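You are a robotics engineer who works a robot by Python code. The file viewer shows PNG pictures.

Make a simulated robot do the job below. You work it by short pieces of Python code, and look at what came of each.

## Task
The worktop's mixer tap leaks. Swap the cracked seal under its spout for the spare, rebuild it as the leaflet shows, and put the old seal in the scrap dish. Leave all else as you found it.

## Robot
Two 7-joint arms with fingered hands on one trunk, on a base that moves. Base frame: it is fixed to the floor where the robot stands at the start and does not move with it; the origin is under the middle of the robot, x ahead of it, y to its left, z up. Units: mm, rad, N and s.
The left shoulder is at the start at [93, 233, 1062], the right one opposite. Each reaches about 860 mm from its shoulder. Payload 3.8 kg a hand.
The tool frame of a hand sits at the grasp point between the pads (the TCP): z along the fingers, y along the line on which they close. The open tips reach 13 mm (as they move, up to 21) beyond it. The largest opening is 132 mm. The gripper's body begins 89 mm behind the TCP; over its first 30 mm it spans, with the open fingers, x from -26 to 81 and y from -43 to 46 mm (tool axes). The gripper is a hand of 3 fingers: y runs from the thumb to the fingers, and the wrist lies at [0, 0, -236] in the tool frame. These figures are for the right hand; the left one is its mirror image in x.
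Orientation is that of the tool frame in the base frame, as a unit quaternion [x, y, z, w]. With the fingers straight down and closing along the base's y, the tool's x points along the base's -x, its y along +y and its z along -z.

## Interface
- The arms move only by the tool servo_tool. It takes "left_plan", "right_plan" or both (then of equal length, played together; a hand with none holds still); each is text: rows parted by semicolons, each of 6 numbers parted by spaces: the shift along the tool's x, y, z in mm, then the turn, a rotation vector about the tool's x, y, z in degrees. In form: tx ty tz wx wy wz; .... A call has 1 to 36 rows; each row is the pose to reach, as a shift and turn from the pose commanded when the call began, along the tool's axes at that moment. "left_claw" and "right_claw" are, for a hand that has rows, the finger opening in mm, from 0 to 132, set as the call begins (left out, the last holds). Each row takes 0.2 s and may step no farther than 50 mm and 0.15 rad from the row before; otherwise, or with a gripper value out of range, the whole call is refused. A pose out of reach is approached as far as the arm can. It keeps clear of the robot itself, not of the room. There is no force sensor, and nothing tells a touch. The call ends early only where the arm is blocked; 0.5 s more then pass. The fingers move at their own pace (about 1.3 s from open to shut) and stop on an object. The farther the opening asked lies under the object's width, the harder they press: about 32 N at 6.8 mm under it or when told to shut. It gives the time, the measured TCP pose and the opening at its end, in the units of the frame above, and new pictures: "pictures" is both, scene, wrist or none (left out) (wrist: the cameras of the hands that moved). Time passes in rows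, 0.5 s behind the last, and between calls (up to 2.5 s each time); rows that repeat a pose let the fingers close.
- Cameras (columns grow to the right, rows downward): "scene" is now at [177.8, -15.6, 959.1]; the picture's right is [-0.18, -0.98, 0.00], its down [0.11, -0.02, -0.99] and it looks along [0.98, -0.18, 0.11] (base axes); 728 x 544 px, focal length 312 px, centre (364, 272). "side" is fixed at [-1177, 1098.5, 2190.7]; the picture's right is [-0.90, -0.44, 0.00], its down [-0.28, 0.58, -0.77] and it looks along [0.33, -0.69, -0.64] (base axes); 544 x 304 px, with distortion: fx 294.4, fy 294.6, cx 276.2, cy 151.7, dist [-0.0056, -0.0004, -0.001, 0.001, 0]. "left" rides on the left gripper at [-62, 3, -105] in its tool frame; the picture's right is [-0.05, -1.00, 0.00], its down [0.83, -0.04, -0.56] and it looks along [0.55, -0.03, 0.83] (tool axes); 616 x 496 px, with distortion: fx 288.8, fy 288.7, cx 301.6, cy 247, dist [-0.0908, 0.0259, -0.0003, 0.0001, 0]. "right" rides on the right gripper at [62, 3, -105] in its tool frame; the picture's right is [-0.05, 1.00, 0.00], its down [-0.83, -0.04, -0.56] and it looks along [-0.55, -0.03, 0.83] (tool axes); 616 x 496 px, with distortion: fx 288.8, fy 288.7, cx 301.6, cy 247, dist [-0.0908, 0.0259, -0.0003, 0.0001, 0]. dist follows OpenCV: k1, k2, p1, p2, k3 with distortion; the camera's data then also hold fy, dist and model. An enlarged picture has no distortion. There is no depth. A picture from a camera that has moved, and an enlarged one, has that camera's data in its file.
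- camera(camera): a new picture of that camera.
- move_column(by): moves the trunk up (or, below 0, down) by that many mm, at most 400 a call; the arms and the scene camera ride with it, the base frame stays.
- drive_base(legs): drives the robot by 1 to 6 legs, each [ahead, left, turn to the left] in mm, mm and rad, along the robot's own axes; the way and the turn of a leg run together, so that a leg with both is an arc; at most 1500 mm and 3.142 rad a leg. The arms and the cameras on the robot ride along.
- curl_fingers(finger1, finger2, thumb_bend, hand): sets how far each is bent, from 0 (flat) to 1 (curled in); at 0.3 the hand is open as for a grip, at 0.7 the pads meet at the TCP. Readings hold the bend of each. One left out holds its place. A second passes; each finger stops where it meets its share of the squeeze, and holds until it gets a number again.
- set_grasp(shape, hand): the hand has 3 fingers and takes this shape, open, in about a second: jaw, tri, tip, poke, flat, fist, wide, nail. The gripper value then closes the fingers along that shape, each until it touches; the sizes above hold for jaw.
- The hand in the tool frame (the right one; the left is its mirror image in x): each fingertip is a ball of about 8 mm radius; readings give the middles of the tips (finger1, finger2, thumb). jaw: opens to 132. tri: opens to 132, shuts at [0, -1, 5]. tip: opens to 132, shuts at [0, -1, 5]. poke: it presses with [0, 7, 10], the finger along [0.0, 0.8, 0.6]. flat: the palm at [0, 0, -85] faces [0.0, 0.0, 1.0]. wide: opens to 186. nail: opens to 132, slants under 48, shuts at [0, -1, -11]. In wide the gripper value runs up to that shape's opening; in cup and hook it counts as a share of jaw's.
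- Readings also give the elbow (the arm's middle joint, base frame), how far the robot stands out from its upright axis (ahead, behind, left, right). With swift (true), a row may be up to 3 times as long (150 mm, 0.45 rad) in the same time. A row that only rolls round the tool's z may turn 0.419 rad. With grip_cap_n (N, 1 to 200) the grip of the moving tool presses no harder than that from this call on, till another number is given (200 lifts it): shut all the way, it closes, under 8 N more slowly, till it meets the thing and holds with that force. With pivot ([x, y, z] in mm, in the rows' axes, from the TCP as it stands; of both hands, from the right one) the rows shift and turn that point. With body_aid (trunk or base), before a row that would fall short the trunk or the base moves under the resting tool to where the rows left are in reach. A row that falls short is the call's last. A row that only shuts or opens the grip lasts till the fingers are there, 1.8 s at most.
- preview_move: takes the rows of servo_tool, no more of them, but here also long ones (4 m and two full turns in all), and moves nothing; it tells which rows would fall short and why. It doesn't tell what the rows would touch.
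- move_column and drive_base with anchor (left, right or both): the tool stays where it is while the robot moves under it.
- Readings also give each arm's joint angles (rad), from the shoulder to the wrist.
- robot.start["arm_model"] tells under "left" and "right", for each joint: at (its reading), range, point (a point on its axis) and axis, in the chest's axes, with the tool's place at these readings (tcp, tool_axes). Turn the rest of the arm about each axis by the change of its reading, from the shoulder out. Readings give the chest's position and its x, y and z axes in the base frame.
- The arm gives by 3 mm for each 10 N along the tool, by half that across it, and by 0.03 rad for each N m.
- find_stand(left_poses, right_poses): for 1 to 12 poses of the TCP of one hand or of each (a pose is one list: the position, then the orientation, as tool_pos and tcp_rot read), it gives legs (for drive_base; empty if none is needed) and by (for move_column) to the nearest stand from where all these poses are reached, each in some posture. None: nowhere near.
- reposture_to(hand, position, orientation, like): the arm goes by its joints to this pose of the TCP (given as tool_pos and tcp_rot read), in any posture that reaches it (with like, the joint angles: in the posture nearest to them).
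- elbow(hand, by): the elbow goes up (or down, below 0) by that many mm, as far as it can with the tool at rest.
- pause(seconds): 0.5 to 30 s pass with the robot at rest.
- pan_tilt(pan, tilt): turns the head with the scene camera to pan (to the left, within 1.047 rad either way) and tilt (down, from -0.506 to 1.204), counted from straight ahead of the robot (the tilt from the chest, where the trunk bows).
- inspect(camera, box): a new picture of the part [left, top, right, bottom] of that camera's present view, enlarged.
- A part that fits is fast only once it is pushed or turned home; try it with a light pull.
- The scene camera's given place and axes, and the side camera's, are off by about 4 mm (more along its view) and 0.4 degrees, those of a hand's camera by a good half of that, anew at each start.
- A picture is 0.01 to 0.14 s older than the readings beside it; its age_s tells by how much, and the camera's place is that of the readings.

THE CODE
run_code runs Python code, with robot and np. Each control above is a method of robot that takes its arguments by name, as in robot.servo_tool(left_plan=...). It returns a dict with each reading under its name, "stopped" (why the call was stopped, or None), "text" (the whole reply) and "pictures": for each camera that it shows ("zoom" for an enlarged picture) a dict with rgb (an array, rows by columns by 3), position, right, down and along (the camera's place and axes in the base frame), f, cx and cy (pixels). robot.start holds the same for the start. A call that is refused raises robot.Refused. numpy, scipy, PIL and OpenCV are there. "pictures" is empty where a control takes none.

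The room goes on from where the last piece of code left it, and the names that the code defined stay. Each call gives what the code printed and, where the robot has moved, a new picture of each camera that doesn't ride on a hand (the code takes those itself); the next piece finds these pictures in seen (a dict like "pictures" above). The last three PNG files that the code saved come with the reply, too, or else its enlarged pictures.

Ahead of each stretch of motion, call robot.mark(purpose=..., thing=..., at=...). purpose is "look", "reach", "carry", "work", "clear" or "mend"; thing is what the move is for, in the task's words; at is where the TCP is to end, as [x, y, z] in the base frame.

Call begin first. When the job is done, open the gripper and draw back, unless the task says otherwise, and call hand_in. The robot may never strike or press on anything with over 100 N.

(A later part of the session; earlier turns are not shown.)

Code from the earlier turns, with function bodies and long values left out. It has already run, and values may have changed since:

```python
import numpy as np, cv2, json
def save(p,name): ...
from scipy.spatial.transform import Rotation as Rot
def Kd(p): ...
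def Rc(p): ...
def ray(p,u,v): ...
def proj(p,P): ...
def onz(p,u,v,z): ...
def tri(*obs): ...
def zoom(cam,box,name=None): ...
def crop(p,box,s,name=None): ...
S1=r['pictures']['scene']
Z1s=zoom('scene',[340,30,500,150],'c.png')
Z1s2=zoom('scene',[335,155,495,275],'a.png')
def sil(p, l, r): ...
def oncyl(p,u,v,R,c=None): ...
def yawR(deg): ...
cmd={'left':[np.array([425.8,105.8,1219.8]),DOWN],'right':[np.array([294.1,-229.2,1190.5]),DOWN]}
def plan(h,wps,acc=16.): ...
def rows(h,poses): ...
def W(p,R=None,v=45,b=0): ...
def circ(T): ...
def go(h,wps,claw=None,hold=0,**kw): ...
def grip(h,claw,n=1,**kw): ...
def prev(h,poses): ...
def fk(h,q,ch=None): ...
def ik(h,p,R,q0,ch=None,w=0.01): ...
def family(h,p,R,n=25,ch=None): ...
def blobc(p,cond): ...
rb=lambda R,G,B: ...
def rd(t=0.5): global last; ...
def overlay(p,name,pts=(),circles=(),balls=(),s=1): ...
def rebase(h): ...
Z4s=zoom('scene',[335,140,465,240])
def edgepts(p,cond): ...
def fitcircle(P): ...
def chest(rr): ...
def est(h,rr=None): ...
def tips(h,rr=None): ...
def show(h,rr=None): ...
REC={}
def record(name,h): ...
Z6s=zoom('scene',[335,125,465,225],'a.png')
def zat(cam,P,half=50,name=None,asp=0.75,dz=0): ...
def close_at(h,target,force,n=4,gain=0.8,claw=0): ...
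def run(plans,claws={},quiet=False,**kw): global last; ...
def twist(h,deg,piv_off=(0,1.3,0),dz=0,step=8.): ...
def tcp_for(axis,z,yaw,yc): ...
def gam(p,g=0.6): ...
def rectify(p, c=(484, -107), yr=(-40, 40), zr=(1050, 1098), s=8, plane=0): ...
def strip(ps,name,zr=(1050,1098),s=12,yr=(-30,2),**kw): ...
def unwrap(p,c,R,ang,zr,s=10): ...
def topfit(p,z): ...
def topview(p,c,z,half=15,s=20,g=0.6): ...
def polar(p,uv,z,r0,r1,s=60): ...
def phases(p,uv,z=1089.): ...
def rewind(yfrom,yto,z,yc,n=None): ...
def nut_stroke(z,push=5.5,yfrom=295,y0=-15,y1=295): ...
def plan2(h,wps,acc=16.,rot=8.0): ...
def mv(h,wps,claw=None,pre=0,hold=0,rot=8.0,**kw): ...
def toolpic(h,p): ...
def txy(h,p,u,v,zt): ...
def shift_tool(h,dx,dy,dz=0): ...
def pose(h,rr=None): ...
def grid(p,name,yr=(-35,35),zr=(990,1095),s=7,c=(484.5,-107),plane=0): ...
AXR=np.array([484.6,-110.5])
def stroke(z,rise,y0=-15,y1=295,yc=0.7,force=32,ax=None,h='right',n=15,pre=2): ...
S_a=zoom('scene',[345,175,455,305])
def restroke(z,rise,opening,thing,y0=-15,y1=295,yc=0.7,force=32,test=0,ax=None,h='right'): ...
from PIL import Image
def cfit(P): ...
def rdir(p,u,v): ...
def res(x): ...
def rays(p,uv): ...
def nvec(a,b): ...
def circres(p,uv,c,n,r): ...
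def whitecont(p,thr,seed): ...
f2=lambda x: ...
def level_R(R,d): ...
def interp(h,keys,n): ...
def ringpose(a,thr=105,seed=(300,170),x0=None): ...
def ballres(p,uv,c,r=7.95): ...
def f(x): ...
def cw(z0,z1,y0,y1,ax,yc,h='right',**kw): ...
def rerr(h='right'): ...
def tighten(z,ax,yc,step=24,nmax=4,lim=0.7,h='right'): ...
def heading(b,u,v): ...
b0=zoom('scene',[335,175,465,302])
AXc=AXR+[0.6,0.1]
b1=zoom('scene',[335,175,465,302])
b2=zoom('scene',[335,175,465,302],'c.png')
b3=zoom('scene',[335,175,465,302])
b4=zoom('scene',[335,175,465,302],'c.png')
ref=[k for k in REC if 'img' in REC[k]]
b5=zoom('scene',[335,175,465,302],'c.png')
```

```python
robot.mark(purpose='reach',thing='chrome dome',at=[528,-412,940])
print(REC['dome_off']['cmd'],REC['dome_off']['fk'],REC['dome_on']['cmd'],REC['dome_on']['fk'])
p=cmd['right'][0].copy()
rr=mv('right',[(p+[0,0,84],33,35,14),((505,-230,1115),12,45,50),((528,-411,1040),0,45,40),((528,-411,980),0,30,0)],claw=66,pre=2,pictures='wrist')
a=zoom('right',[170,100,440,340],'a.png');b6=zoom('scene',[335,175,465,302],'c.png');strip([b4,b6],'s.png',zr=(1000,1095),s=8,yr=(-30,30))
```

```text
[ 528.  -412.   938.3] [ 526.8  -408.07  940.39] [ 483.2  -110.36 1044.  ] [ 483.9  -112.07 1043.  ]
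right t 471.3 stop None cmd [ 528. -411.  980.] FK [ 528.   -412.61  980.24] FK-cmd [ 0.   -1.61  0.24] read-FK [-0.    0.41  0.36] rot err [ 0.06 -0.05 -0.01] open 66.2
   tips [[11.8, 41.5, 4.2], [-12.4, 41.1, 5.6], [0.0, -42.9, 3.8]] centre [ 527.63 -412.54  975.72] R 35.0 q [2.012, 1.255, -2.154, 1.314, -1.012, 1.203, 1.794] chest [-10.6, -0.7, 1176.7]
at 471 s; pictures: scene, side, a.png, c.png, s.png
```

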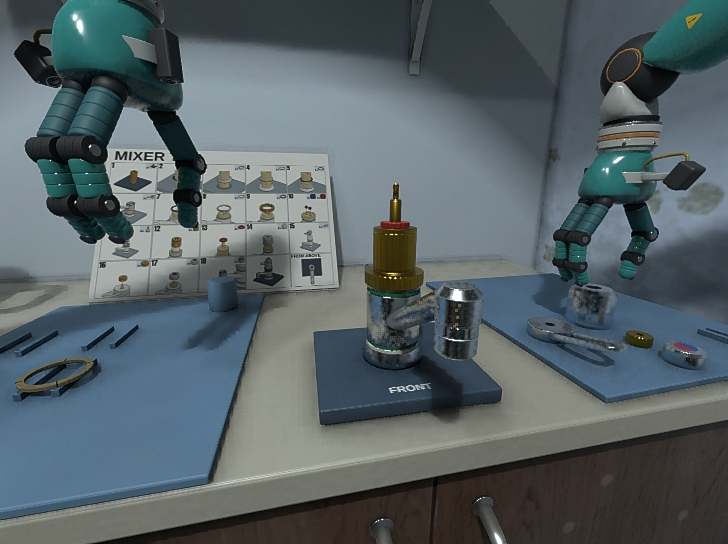

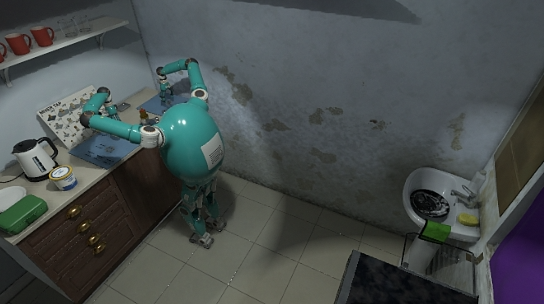

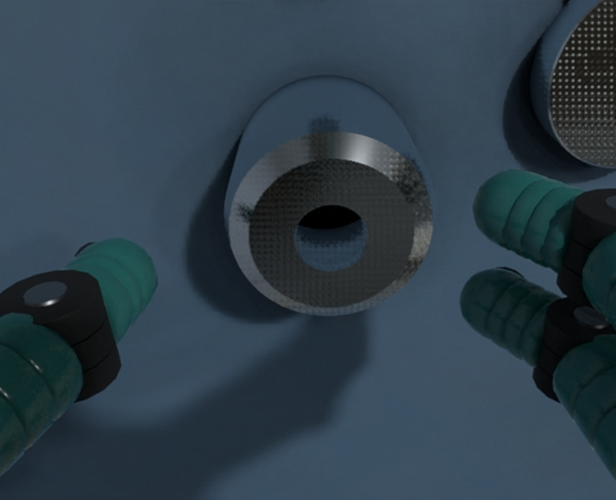

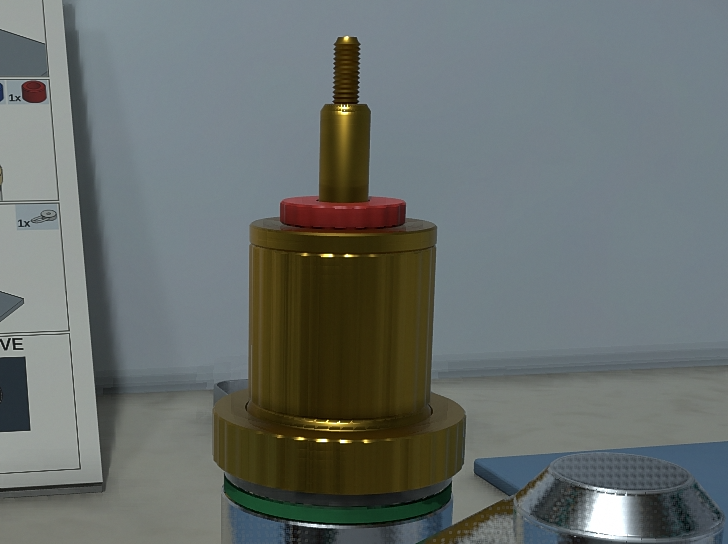

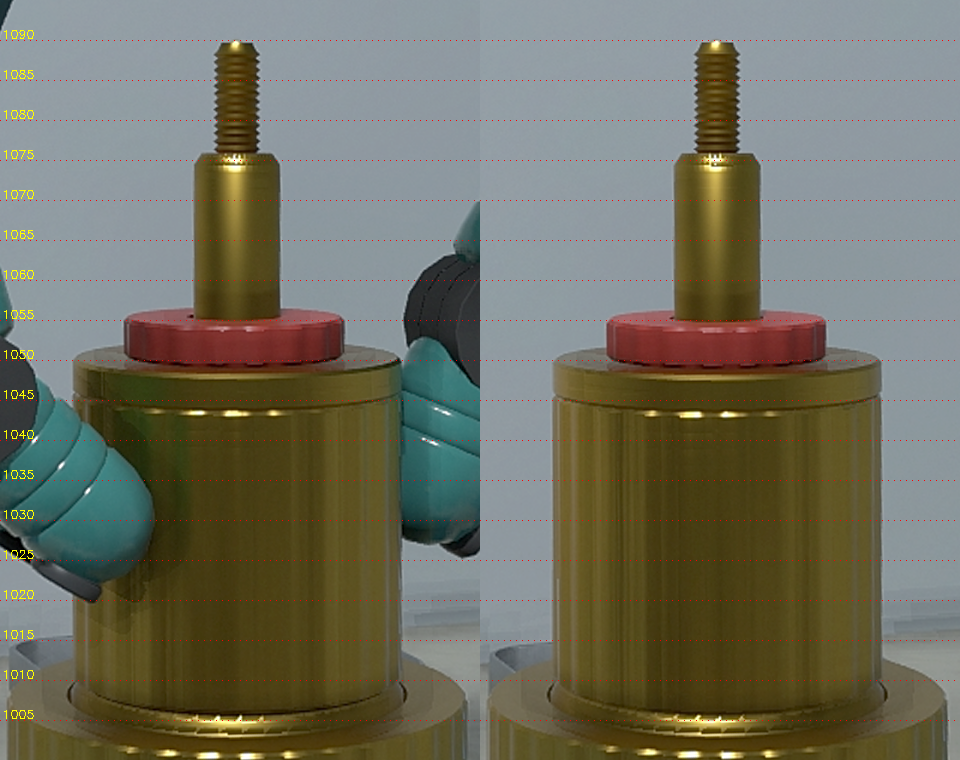

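```python
import os,glob
pics={k:v for k,v in list(globals().items()) if isinstance(v,dict) and 'rgb' in v and 'position' in v and np.linalg.norm(np.array(v['position'])[:2]-[200,-18])<40}
for k,v in list(globals().items()):
    if isinstance(v,(list,tuple)) and k not in('LOG',):
        for i,x in enumerate(v):
            if isinstance(x,dict) and 'rgb' in x and 'position' in x and np.linalg.norm(np.array(x['position'])[:2]-[200,-18])<40: pics['%s[%d]'%(k,i)]=x
print(len(pics),list(pics))
ims=[]
for k,v in pics.items():
    im=rectify(v,c=(484.5,-107),yr=(-32,32),zr=(985,1105),s=2).copy();cv2.putText(im,k,(2,12),0,0.45,(255,255,0));ims.append(im)
n=10;ims+=[ims[0]*0]*((-len(ims))%n)
Image.fromarray(np.vstack([np.hstack(ims[i:i+n]) for i in range(0,len(ims),n)])).save('s.png');print(sorted(glob.glob('*.png')))
```

```text
52 ['S0', 'zr', 'Z0a', 'Z0b', 'Z0c', 'z', 'S1', 'Z1s', 'Z1s2', 'Z1s3', 'A_s', 'Z2s', 'Z3s', 'Z4s', 'Z5s', 'Z6s', 'Z7s', 'Z7b', 'Z8s', 'Z9s', 'Za', 'Zc', 'Zd', 'Zs', 'b', 'Z_0', 'W_0', 'Z_1', 'W_1', 'Z_2', 'W_2', 'Z_3', 'Z_4', 'Z_5', 'S_a', 'S_b', 'S_c', 'S_d', 'S_e', 'b1', 'b2', 'b3', 'b4', 'b5', 'b6', 'b7', 'bs0', 'bs1', 'bs2', 'bl', 'bz', 'b0']
['a.png', 'b.png', 'c.png', 'g.png', 'l1.png', 'l2.png', 'lc.png', 'o.png', 'rc.png', 's.png', 'sc.png', 'side.png', 'zl.png']
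at 471 s; pictures: s.png
```

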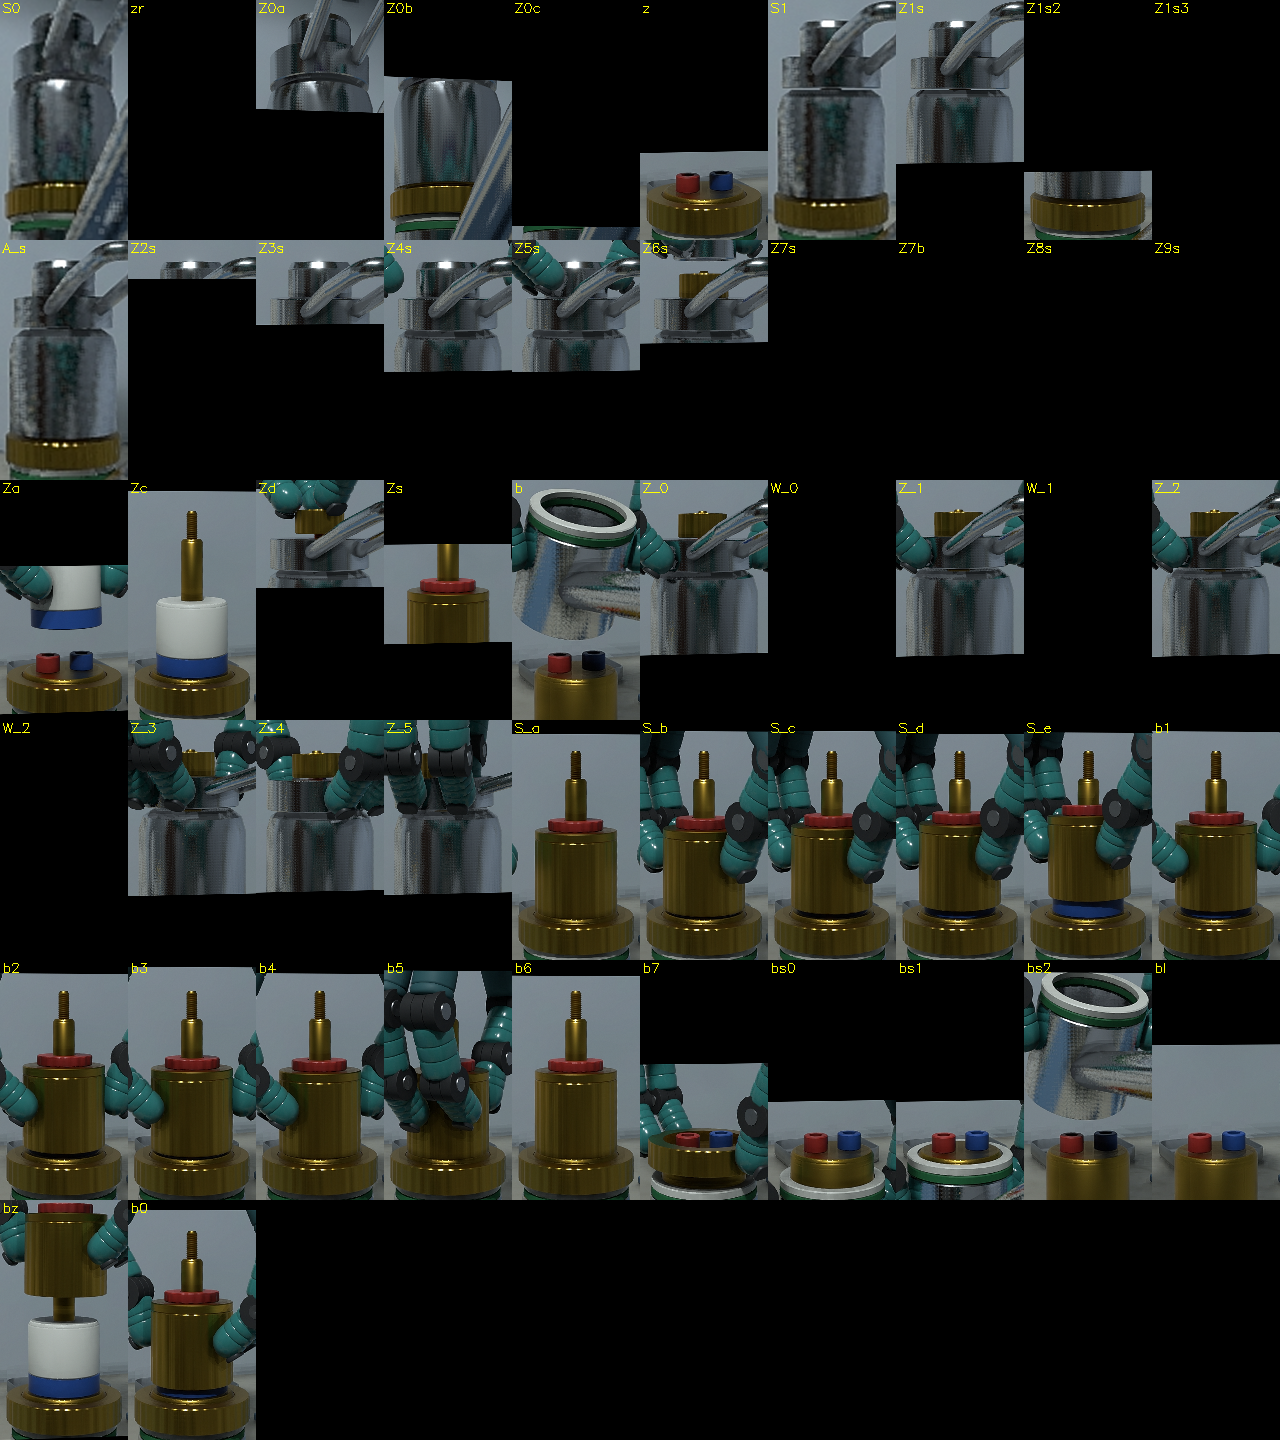

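```python
REF=dict(sleeve=S_a,top=Z1s,domebot=Z1s2,cap=Z4s,nut=Z6s,whole=S1)
strip([S_a,b6],'s.png',zr=(1000,1095),s=10,yr=(-25,25))
strip([Z1s,Z4s,Z6s],'a.png',zr=(1045,1100),s=10,yr=(-28,14))
P,R=est('right')
c,r=cfit([txy('right',a,u,v,P[2]-957.2) for u,v in [(294,238),(368,238),(331,205),(331,272)]]);print(c,r)
c2,r2=cfit([txy('right',a,u,v,P[2]-957.2) for u,v in [(248,235),(414,235),(331,159),(331,308)]]);print(c2,r2)
```

```text
[-2.27  5.1 ] 9.14254748458985
[-2.18  5.08] 20.33393295100602
at 471 s; pictures: s.png, a.png
```

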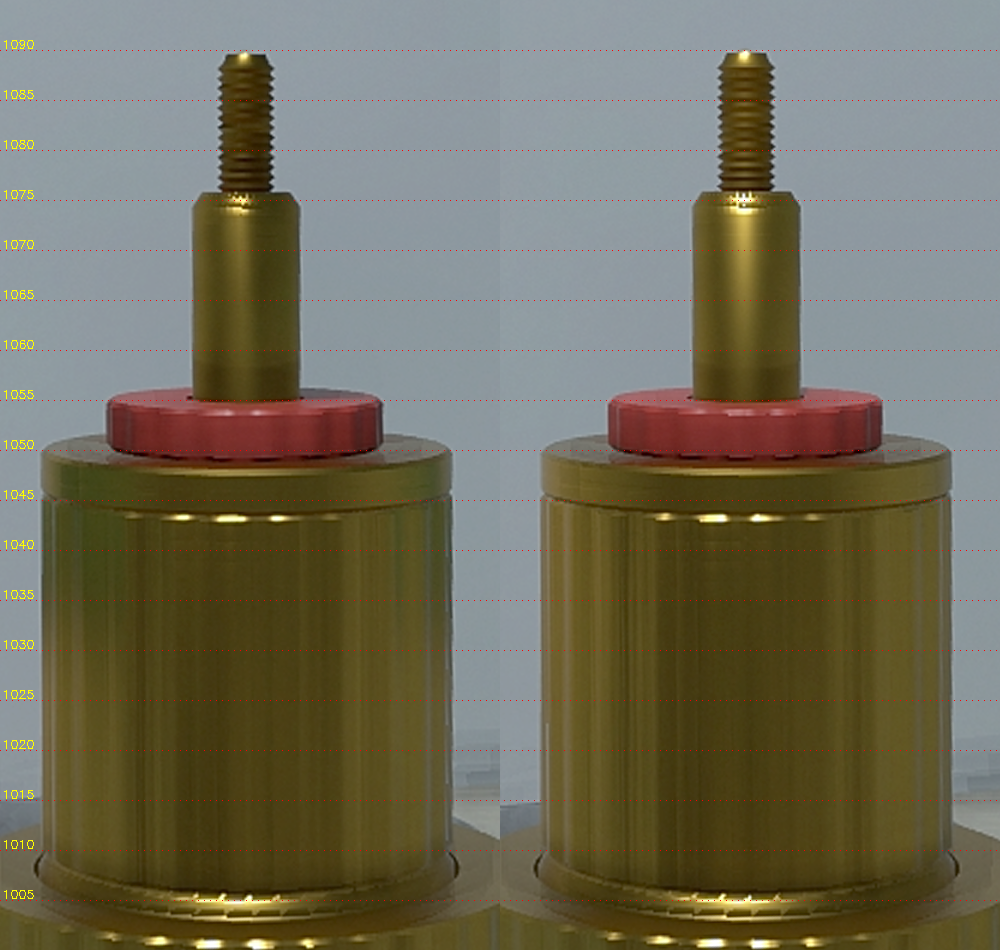

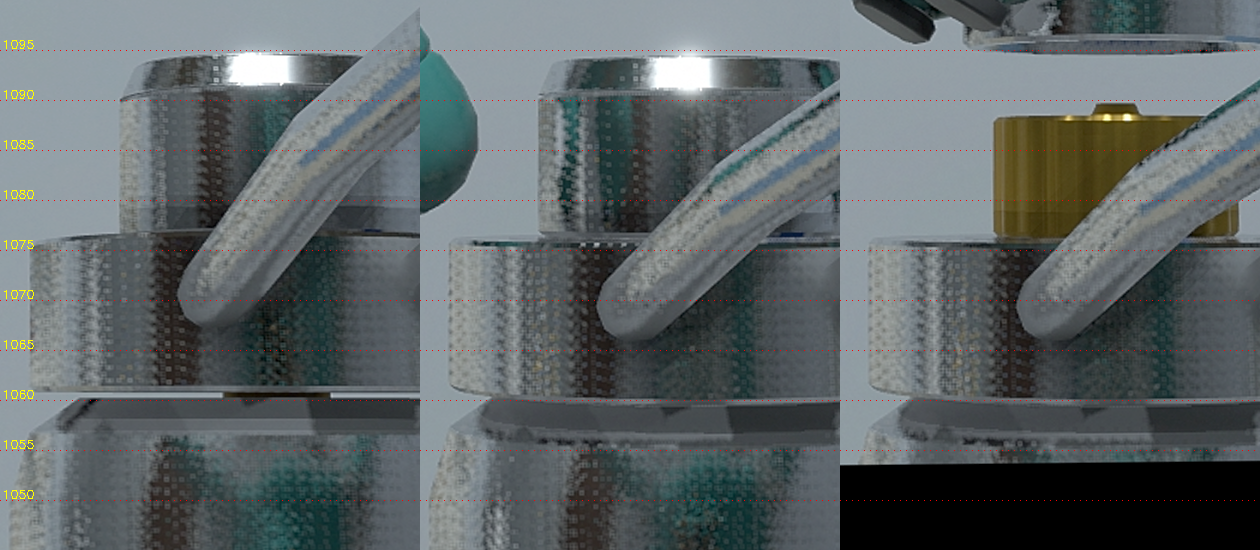

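```python
p=shift_tool('right',c[0],c[1]-0.7);p[2]=939.5
rr=mv('right',[(p+[0,0,22],0,14,6),(p,0,14,0)])
rr=run({'right':[(p,yawR(0))]},{'right':0},grip_cap_n=14)
robot.mark(purpose='carry',thing='chrome dome',at=[AXR[0],AXR[1],1043])
pt,_=tcp_for(AXR+[0.5,0],1094,0,0.8)
wps=[(p+[0,0,75],0,25,25),((500,-220,1140),0,45,50),(pt+[0,0,44],0,35,10),(pt,0,18,0)]
rr=mv('right',wps,pictures='wrist')
a=zoom('right',[170,130,440,370],'a.png');bz=zoom('scene',[335,155,465,295]);grid(bz,'g.png',yr=(-40,40),zr=(1000,1115),s=8)
zl=zoom('left',[295,335,425,465]);grid(zl,'b.png',yr=(-40,40),zr=(985,1090),s=8,c=(486.5,-111.5))
```

```text
right t 473.0 stop None cmd [ 530.27 -406.6   939.5 ] FK [ 529.43 -408.27  939.21] FK-cmd [-0.84 -1.67 -0.29] read-FK [1.37 1.37 1.09] rot err [ 0.06 -0.03 -0.05] open 66.2
   tips [[11.8, 41.5, 4.2], [-12.4, 41.1, 5.6], [0.0, -42.9, 3.8]] centre [ 529.06 -408.2   934.69] R 35.0 q [1.934, 1.223, -2.152, 1.318, -1.023, 1.119, 1.81] chest [-10.4, -0.7, 1176.7]
right t 474.3 stop None cmd [ 530.27 -406.6   939.5 ] FK [ 529.93 -408.04  938.04] FK-cmd [-0.34 -1.44 -1.46] read-FK [-1.13  1.04  2.06] rot err [ 0.1  -0.12 -0.03] open 46.7
   tips [[11.5, 31.1, 5.6], [-12.5, 31.3, 6.2], [-0.2, -32.9, 3.9]] centre [ 530.7  -407.76  932.82] R 25.2 q [1.932, 1.222, -2.152, 1.318, -1.023, 1.115, 1.81] chest [-10.3, -0.8, 1176.7]
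right t 477.5 stop None cmd [ 485.1 -111.3 1094. ] FK [ 484.86 -112.52 1093.7 ] FK-cmd [-0.24 -1.22 -0.3 ] read-FK [-0.66  0.42 -0.7 ] rot err [ 0.13 -0.08 -0.07] open 45.9
   tips [[11.5, 31.1, 5.6], [-12.5, 31.3, 6.2], [0.1, -31.7, 4.4]] centre [ 485.62 -111.62 1088.32] R 24.6 q [2.311, 0.852, -2.007, 1.525, -0.867, 1.285, 2.426] chest [-13.5, 0.1, 1180.7]
at 478 s; pictures: scene, side, a.png, g.png, b.png
```

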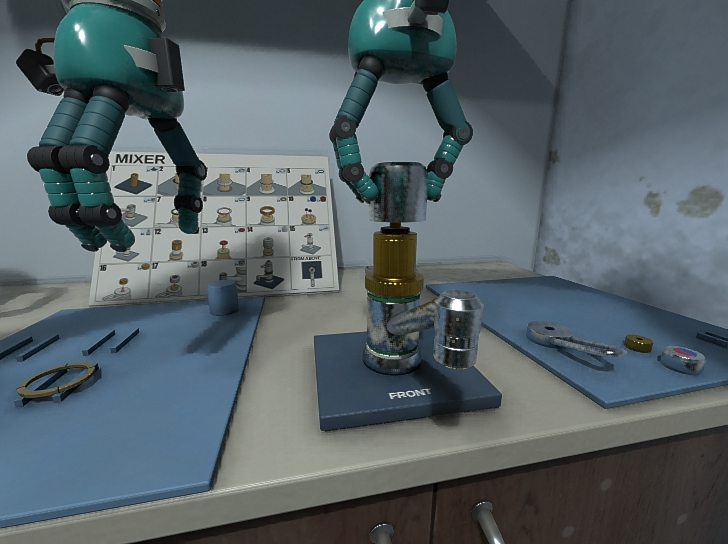

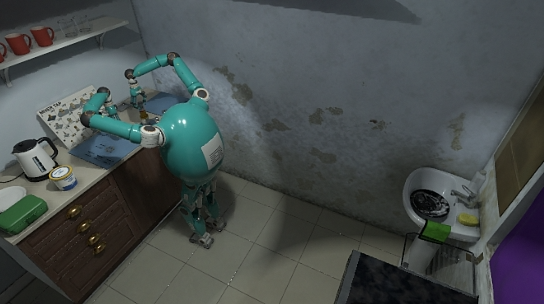

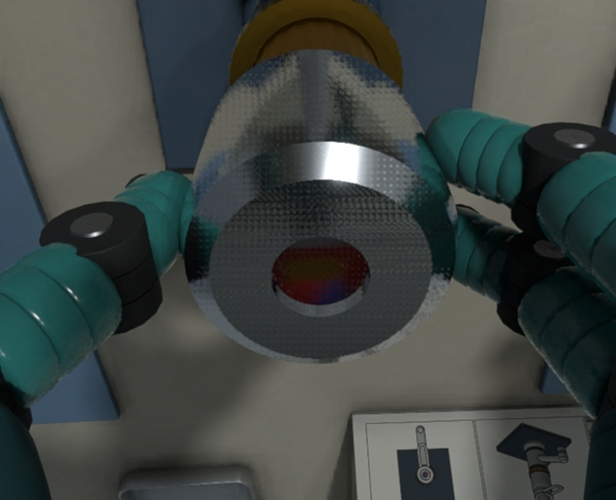

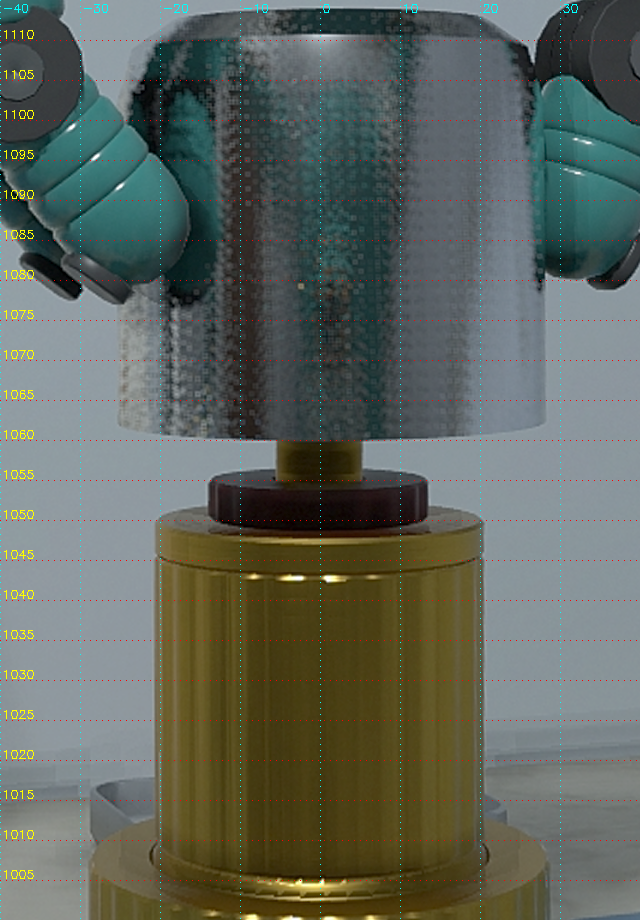

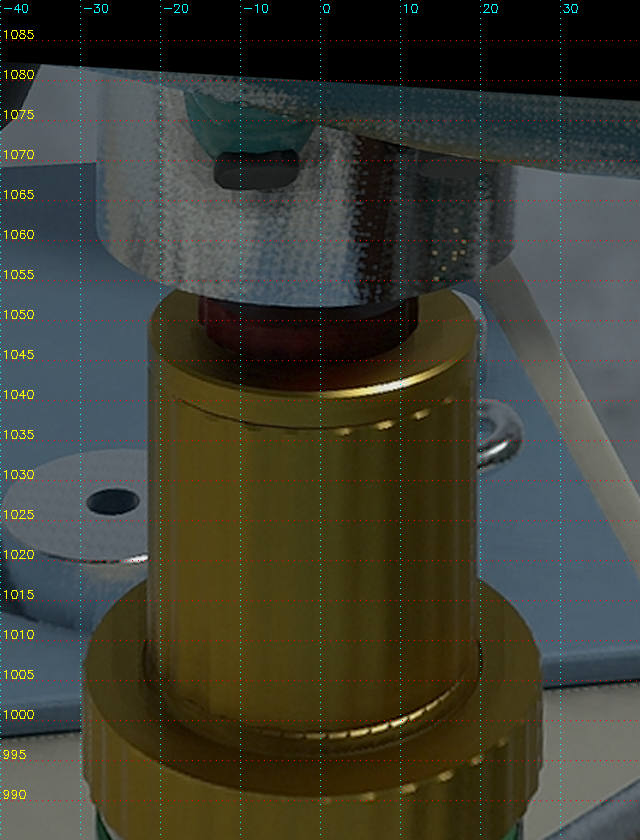

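```python
p=cmd['right'][0]+[-0.6,1.8,0]
rr=mv('right',[(np.r_[p[:2],1090],0,4,0),(np.r_[p[:2],1074],0,4,0),(np.r_[p[:2],1050],0,9,0),(np.r_[p[:2],1040],0,4,0)],pictures='wrist')
b0=zoom('scene',[335,175,465,302]);strip([REF['whole'],b0],'s.png',zr=(990,1095),s=8,yr=(-35,35));strip([REF['domebot'],b0],'a.png',zr=(990,1020),s=16,yr=(-35,0))
```

```text
right t 480.0 stop None cmd [ 484.5 -109.5 1040. ] FK [ 484.39 -110.74 1040.29] FK-cmd [-0.11 -1.24  0.29] read-FK [-0.39 -0.36 -0.69] rot err [ 0.02 -0.09 -0.12] open 45.8
   tips [[12.3, 29.5, 5.3], [-11.9, 30.8, 5.0], [-0.3, -32.9, 3.3]] centre [ 485.83 -110.95 1035.76] R 24.7 q [2.241, 0.826, -2.035, 1.58, -0.925, 1.171, 2.471] chest [-13.5, -0.4, 1180.7]
at 480 s; pictures: scene, side, s.png, a.png
```

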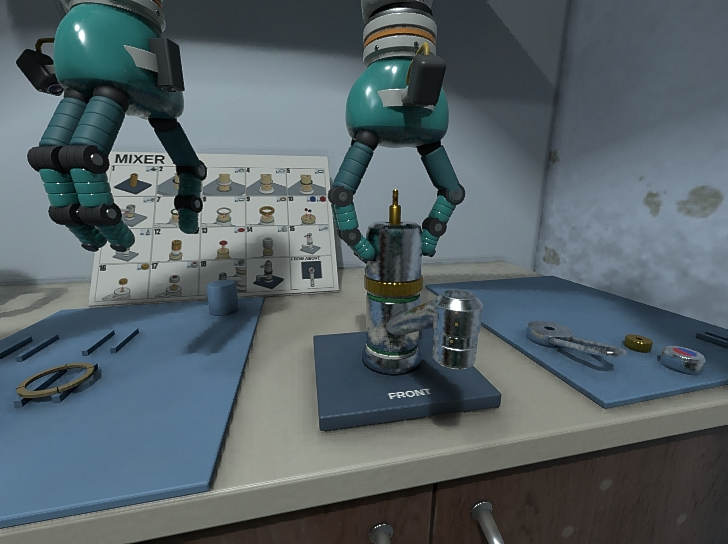

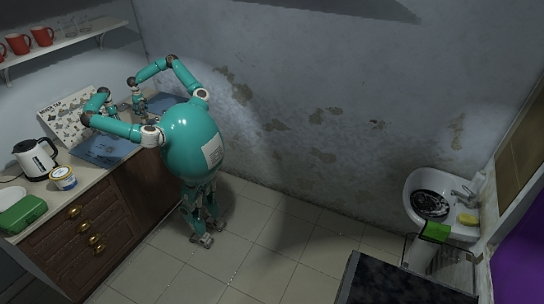

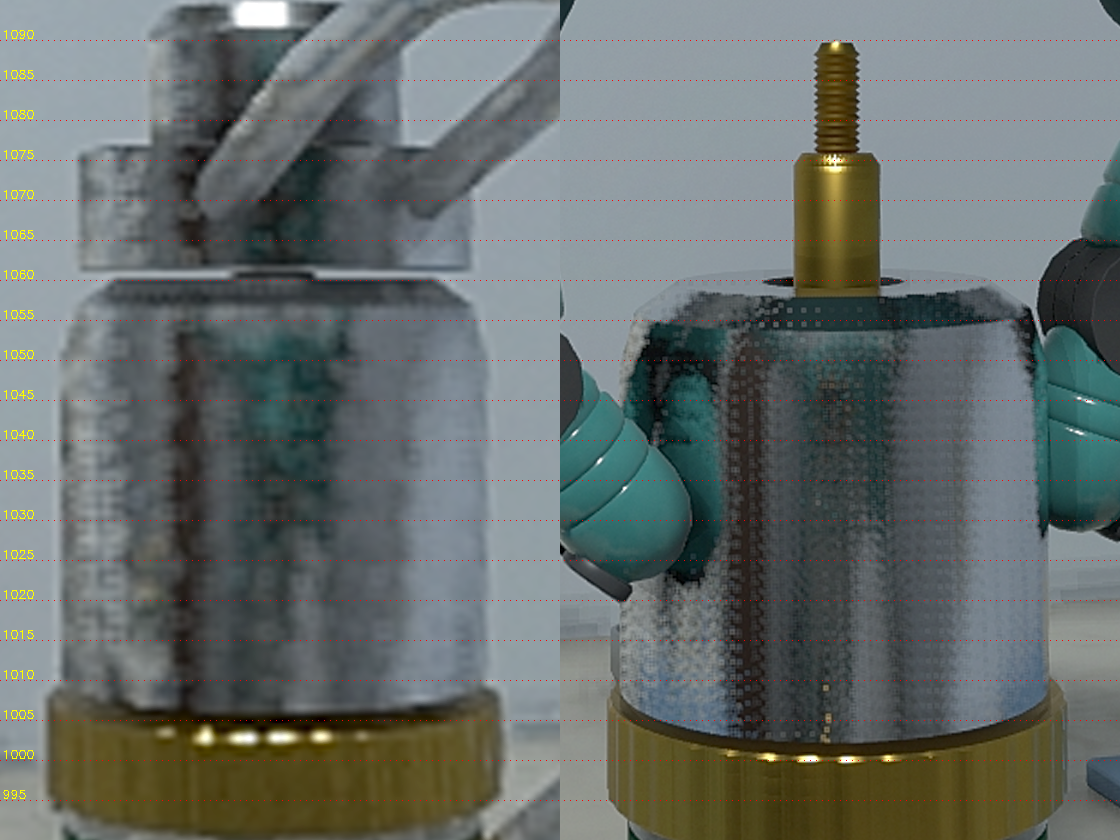

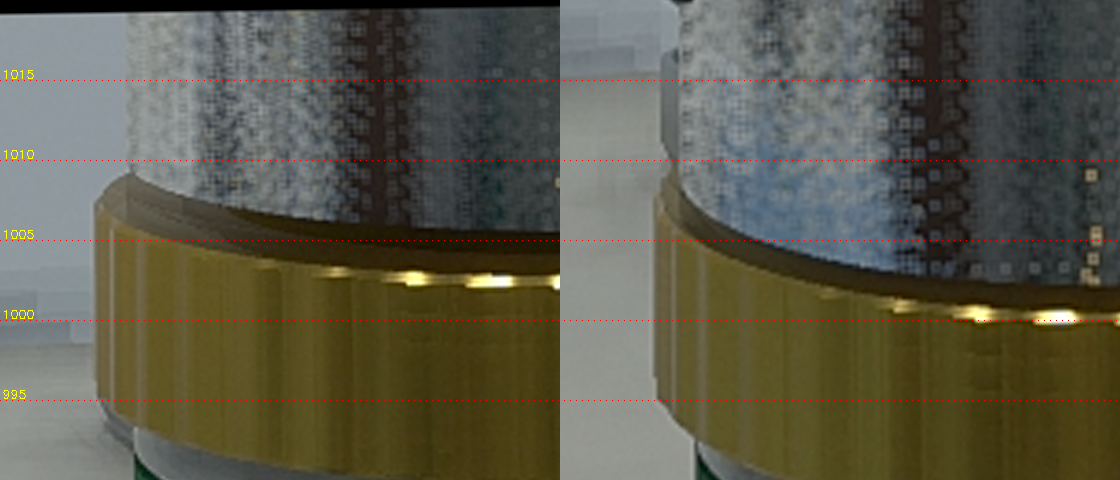

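```python
p=cmd['right'][0]+[0,-0.4,0]
rr=run({'right':[(p+[0,0,-2.5],yawR(0)),(p+[0,0,-4.5],yawR(0))]},grip_cap_n=20)
b1=zoom('scene',[335,175,465,302])
print(REC['lever_off']['cmd'],REC['lever_off']['fk'],REC['lever_on']['cmd'],REC['lever_on']['fk'],Rot.as_euler(REC['lever_on']['R'],'xyz',degrees=True))
robot.mark(purpose='reach',thing='lever',at=[504,-322,923])
rr=mv('right',[(p+[0,0,1],0,4,0),(p+[0,0,84],0,35,14),((497,-230,1112),0,45,50),((504,-322,1030),0,45,40),((504,-322,955),0,30,0)],claw=66,pictures='wrist')
a=zoom('right',[150,20,460,330],'a.png');b2=zoom('scene',[335,175,465,302],'c.png');strip([b0,b1,b2],'s.png',zr=(990,1080),s=7,yr=(-31,31))
save(REC['lever_on']['img'],'b.png')
```

```text
right t 480.8 stop None cmd [ 484.5 -109.9 1035.5] FK [ 484.56 -110.33 1039.58] FK-cmd [ 0.06 -0.43  4.08] read-FK [-0.56 -0.57 -0.48] rot err [-0.04 -0.29 -0.08] open 46.4
   tips [[12.5, 29.2, 4.4], [-12.0, 30.2, 5.3], [-0.3, -32.9, 3.3]] centre [ 485.57 -110.73 1035.24] R 24.5 q [2.239, 0.824, -2.035, 1.58, -0.929, 1.168, 2.473] chest [-14.1, -0.3, 1180.7]
[ 505.  -320.   922.2] [ 504.19 -323.14  923.55] [ 484.96 -109.44 1073.8 ] [ 484.1  -110.32 1073.92] [180.   0. 180.]
right t 483.8 stop None cmd [ 504. -322.  955.] FK [ 506.04 -322.34  956.54] FK-cmd [ 2.04 -0.34  1.54] read-FK [-1.14 -0.16 -0.44] rot err [ 0.02 -0.15  0.03] open 65.8
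   tips [[12.3, 40.0, 5.1], [-12.0, 39.5, 5.1], [0.0, -42.9, 3.8]] centre [ 505.07 -323.02  951.88] R 34.2 q [2.058, 1.183, -2.18, 1.56, -1.07, 1.075, 2.079] chest [-11.0, 0.3, 1178.2]
at 484 s; pictures: scene, side, c.png, s.png, b.png
```

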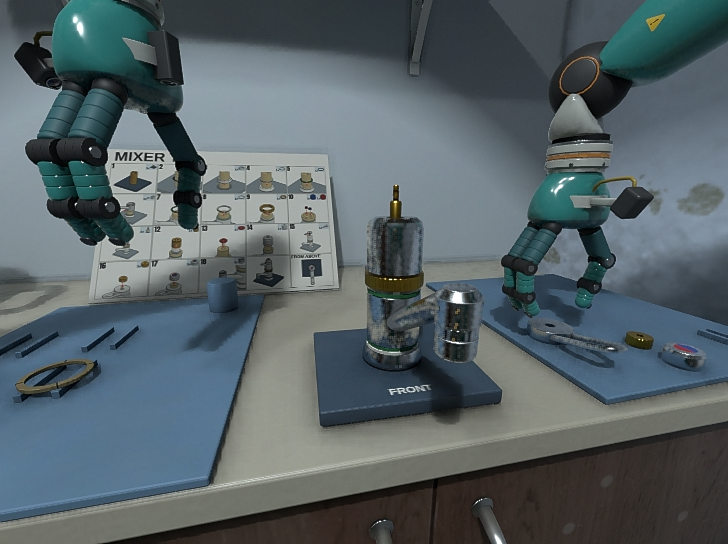

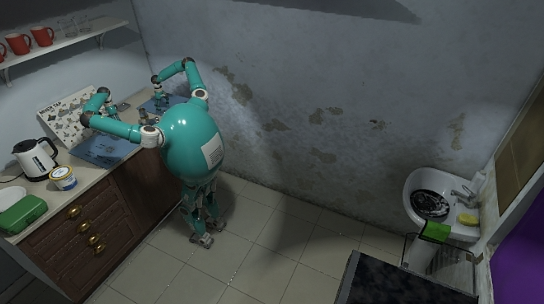

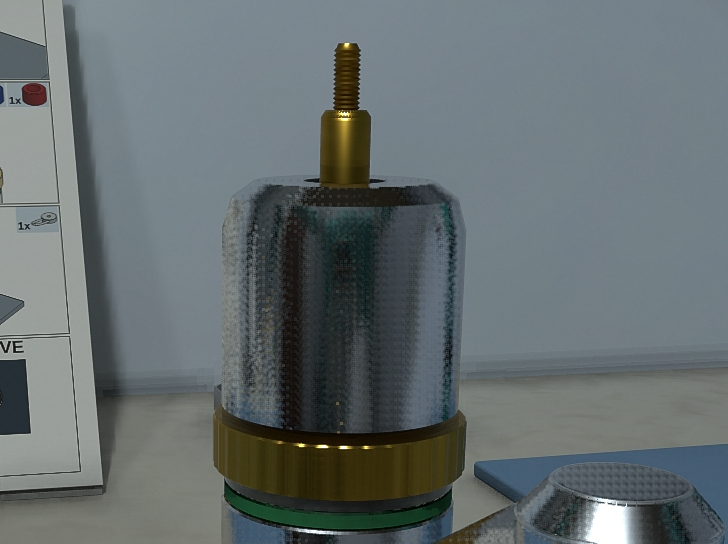

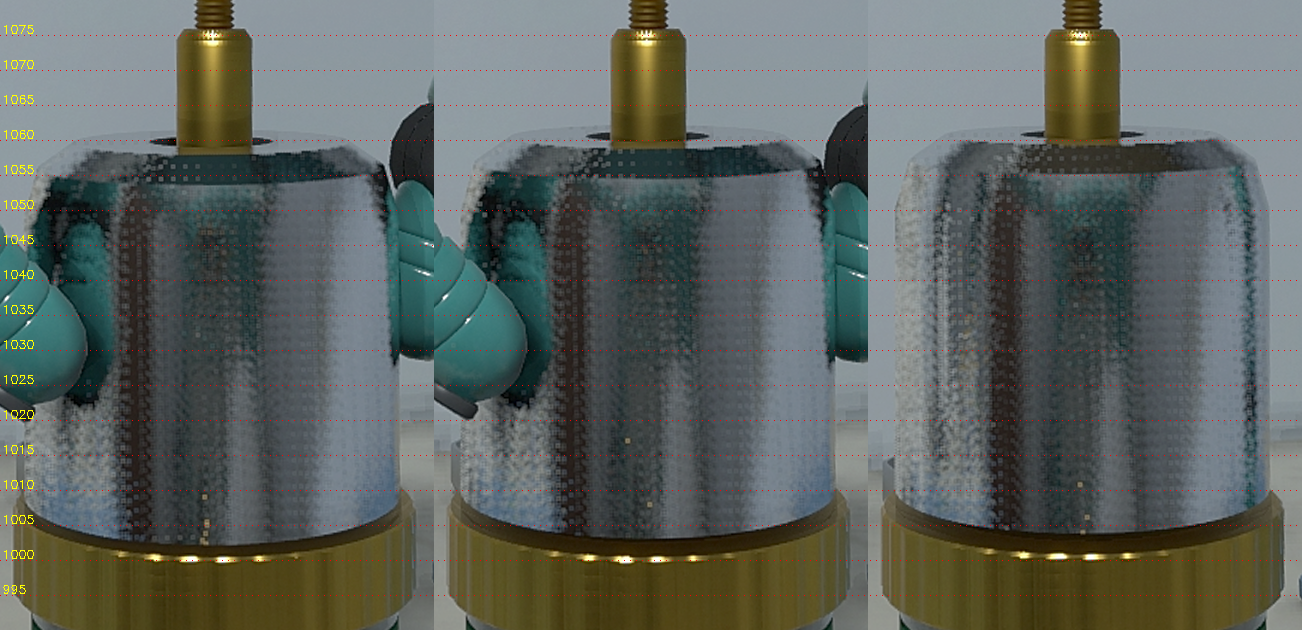

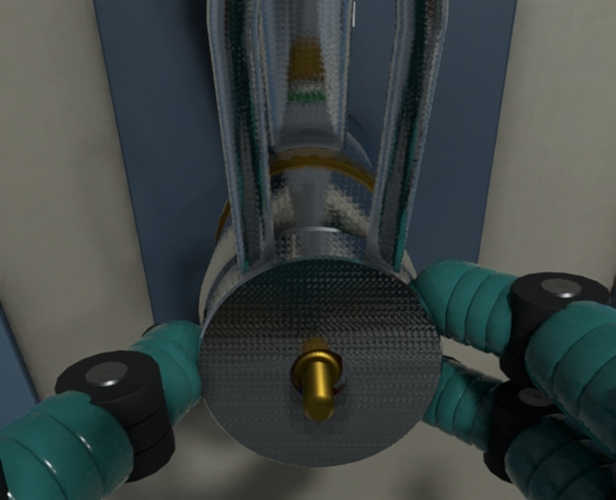

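```python
a=zoom('right',[140,0,480,300],'a.png');a2=zoom('right',[220,130,400,290],'b.png')
strip([REF['cap'],b2],'s.png',zr=(1045,1070),s=14,yr=(-30,10))
```

```text
at 484 s; pictures: a.png, b.png, s.png
```

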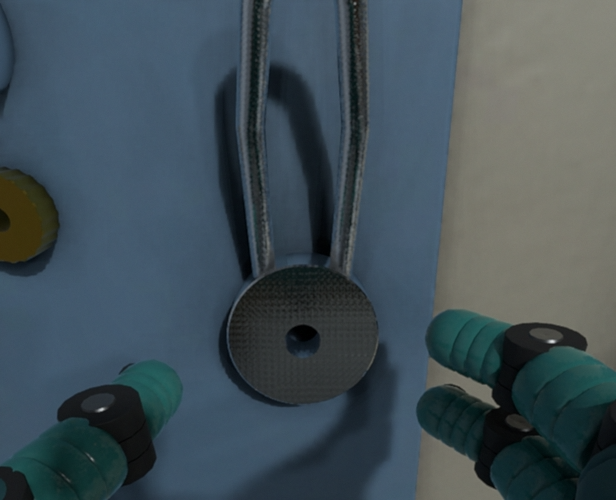

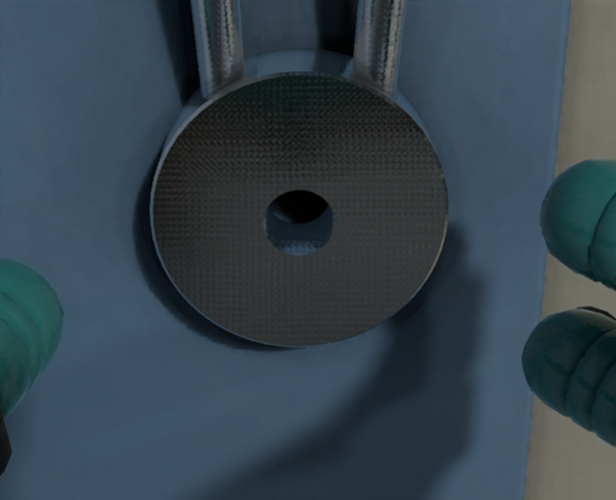

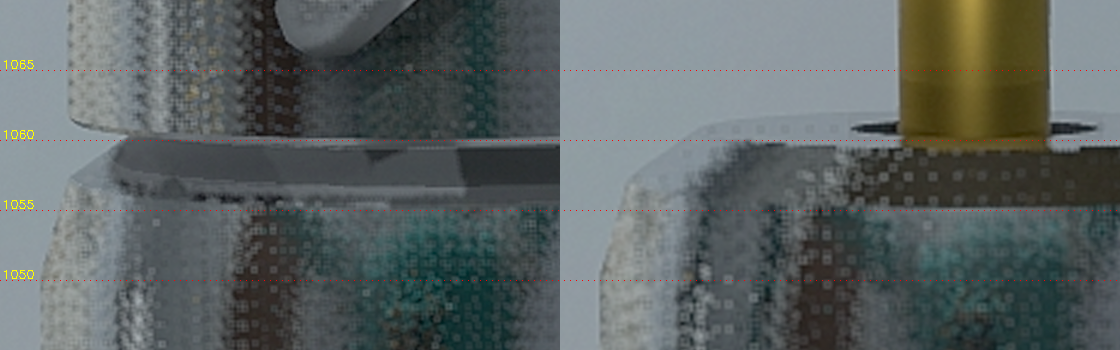

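```python
P,R=est('right');zt=P[2]-922.3
c,r=cfit([txy('right',a2,u,v,zt) for u,v in [(150,205),(449,205),(300,73),(300,347)]]);print(c,r,txy('right',a2,299,223,zt))
for zb in (925,932,938):
    m=(txy('right',a,250,130,P[2]-zb)+txy('right',a,355,128,P[2]-zb))/2;m2=(txy('right',a,256,5,P[2]-zb)+txy('right',a,352,5,P[2]-zb))/2;print(zb,m,m2,np.degrees(np.arctan2(m[1]-c[1],m[0]-c[0])),np.degrees(np.arctan2(m2[1]-c[1],m2[0]-c[0])))
p=shift_tool('right',c[0],c[1]-0.7);p[2]=921.5
rr=mv('right',[(p+[0,0,18],0,14,6),(p,0,12,0)],claw=60)
rr=run({'right':[(p,yawR(0))]},{'right':0},grip_cap_n=16)
robot.mark(purpose='carry',thing='lever',at=[AXR[0],AXR[1],1074])
pt,_=tcp_for(AXR+[0.3,0.3],1108,0,0.8)
wps=[(p+[0,0,95],0,25,30),((492,-200,1122),0,45,40),(pt+[0,0,12],0,30,6),(pt,0,10,0)]
rr=mv('right',wps,pictures='wrist')
a=zoom('right',[220,150,400,310],'a.png');bz=zoom('scene',[335,135,465,255]);grid(bz,'g.png',yr=(-40,40),zr=(1045,1125),s=10)
zl=zoom('left',[295,335,425,465]);grid(zl,'b.png',yr=(-40,40),zr=(1020,1100),s=8,c=(486.5,-111.5))
```

```text
[-0.03  0.83] 25.303154360913638 [-0.1   0.78 34.24]
925 [60.22  3.08 31.54] [83.95  4.37 31.54] 2.1352198966660216 2.413500494278637
932 [60.39  2.97 24.54] [82.9   4.2  24.54] 2.0333398593214556 2.328382137464458
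938 [60.53  2.89 18.54] [82.    4.06 18.54] 1.9464542351133485 2.2536831849512753
right t 485.0 stop None cmd [ 504.03 -321.87  921.5 ] FK [ 504.24 -321.66  922.33] FK-cmd [0.21 0.21 0.83] read-FK [-0.24 -0.44 -0.73] rot err [ 0.13 -0.1  -0.04] open 60.1
   tips [[11.9, 38.1, 5.0], [-12.0, 38.2, 5.2], [0.2, -39.1, 4.5]] centre [ 504.46 -321.2   917.46] R 31.6 q [1.993, 1.159, -2.185, 1.562, -1.096, 1.005, 2.096] chest [-11.0, 0.3, 1178.2]
right t 486.4 stop None cmd [ 504.03 -321.87  921.5 ] FK [ 504.1  -322.38  922.39] FK-cmd [ 0.08 -0.51  0.89] read-FK [-0.5   0.18 -0.79] rot err [ 0.16 -0.12 -0.04] open 42.5
   tips [[11.5, 29.1, 5.2], [-11.9, 30.0, 5.4], [-0.3, -29.3, 4.6]] centre [ 505.4  -321.08  917.35] R 22.6 q [1.993, 1.161, -2.185, 1.562, -1.096, 1.005, 2.094] chest [-11.1, 0.3, 1178.1]
right t 489.3 stop None cmd [ 484.9 -111.  1108. ] FK [ 484.01 -109.77 1108.78] FK-cmd [-0.89  1.23  0.78] read-FK [ 0.79 -1.33 -0.68] rot err [ 0.06 -0.13  0.05] open 42.8
   tips [[11.5, 29.1, 5.2], [-11.9, 30.0, 5.4], [-0.3, -29.3, 4.6]] centre [ 485.31 -108.48 1103.72] R 22.6 q [2.358, 0.855, -2.009, 1.513, -0.843, 1.316, 2.419] chest [-11.2, 0.2, 1178.4]
at 489 s; pictures: scene, side, a.png, g.png, b.png
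```

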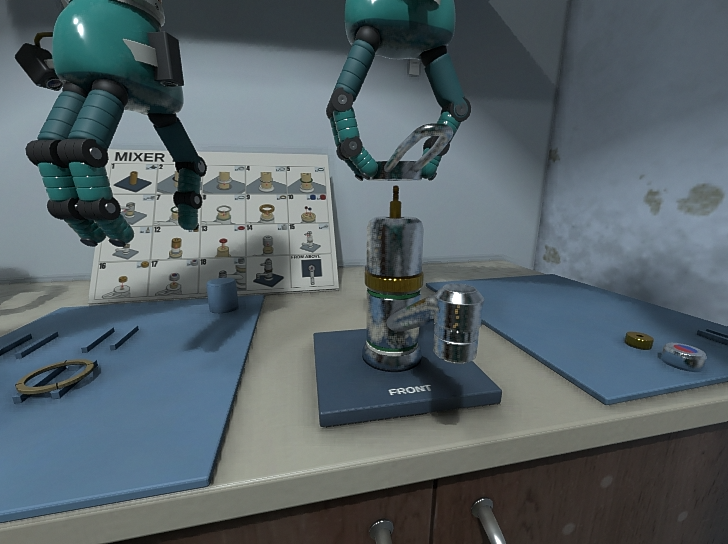

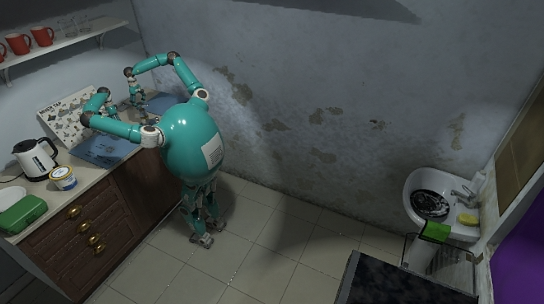

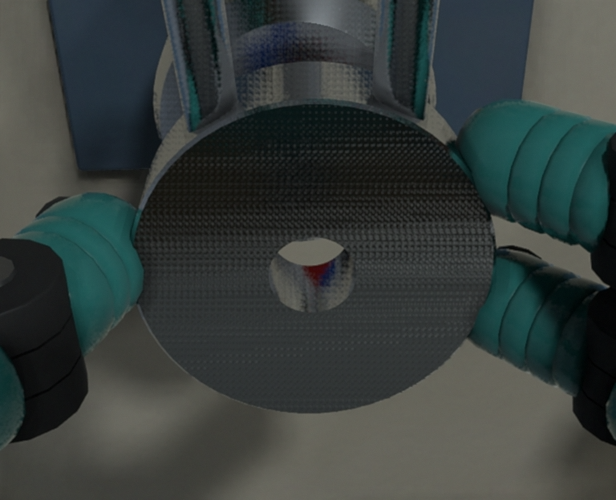

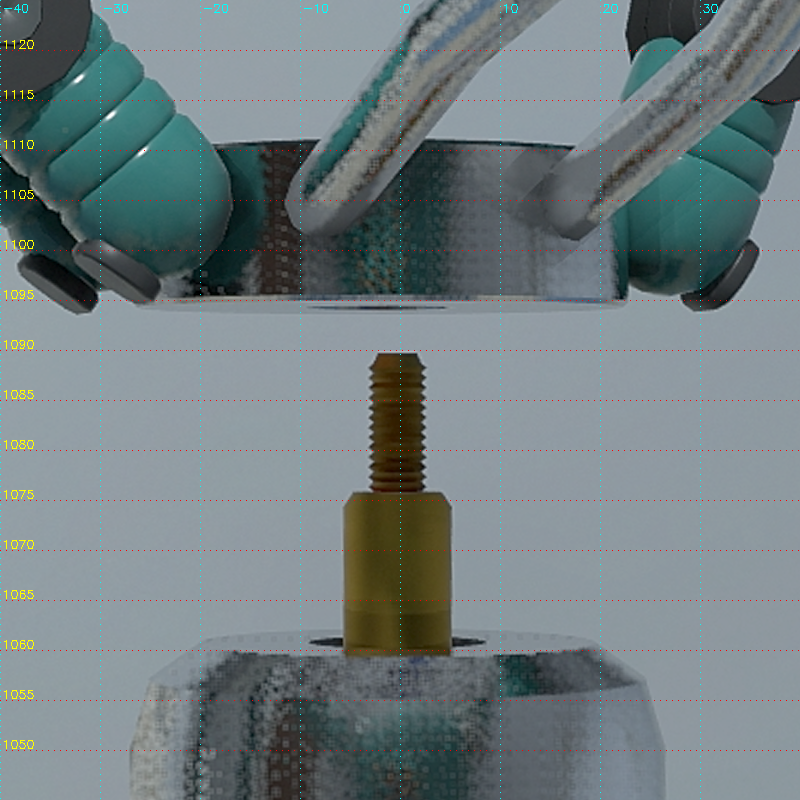

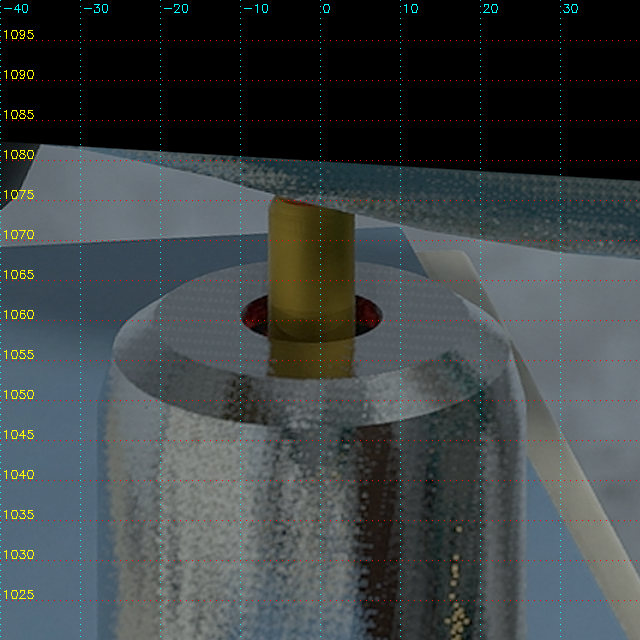

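```python
P,R=est('right')
c,r=cfit([txy('right',a,u,v,-1.5) for u,v in [(137,250),(495,247),(312,104),(312,413)]]);print(c,r,P+R.apply([c[0],c[1],0]))
p=cmd['right'][0]+[0.2,-1.9,0]
rr=mv('right',[(np.r_[p[:2],1105],0,4,0),(np.r_[p[:2],1090.5],0,4,0)],pictures='wrist')
a=zoom('right',[265,195,355,275],'a.png');bz=zoom('scene',[335,135,465,255]);grid(bz,'g.png',yr=(-40,40),zr=(1045,1125),s=10)
zl=zoom('left',[295,335,425,465]);grid(zl,'b.png',yr=(-40,40),zr=(1020,1100),s=8,c=(486.5,-111.5))
```

```text
[-1.27  2.41] 24.61368625825641 [ 485.28 -107.36 1108.78]
right t 490.8 stop None cmd [ 485.1 -112.9 1090.5] FK [ 484.33 -113.37 1090.2 ] FK-cmd [-0.77 -0.47 -0.3 ] read-FK [ 1.07 -0.23  0.4 ] rot err [ 0.02 -0.09 -0.05] open 42.8
   tips [[11.5, 29.1, 5.2], [-11.9, 30.0, 5.4], [-0.3, -29.3, 4.6]] centre [ 485.63 -112.08 1085.14] R 22.6 q [2.334, 0.859, -2.021, 1.541, -0.864, 1.276, 2.429] chest [-11.3, 0.3, 1178.4]
at 491 s; pictures: scene, side, a.png, g.png, b.png
```

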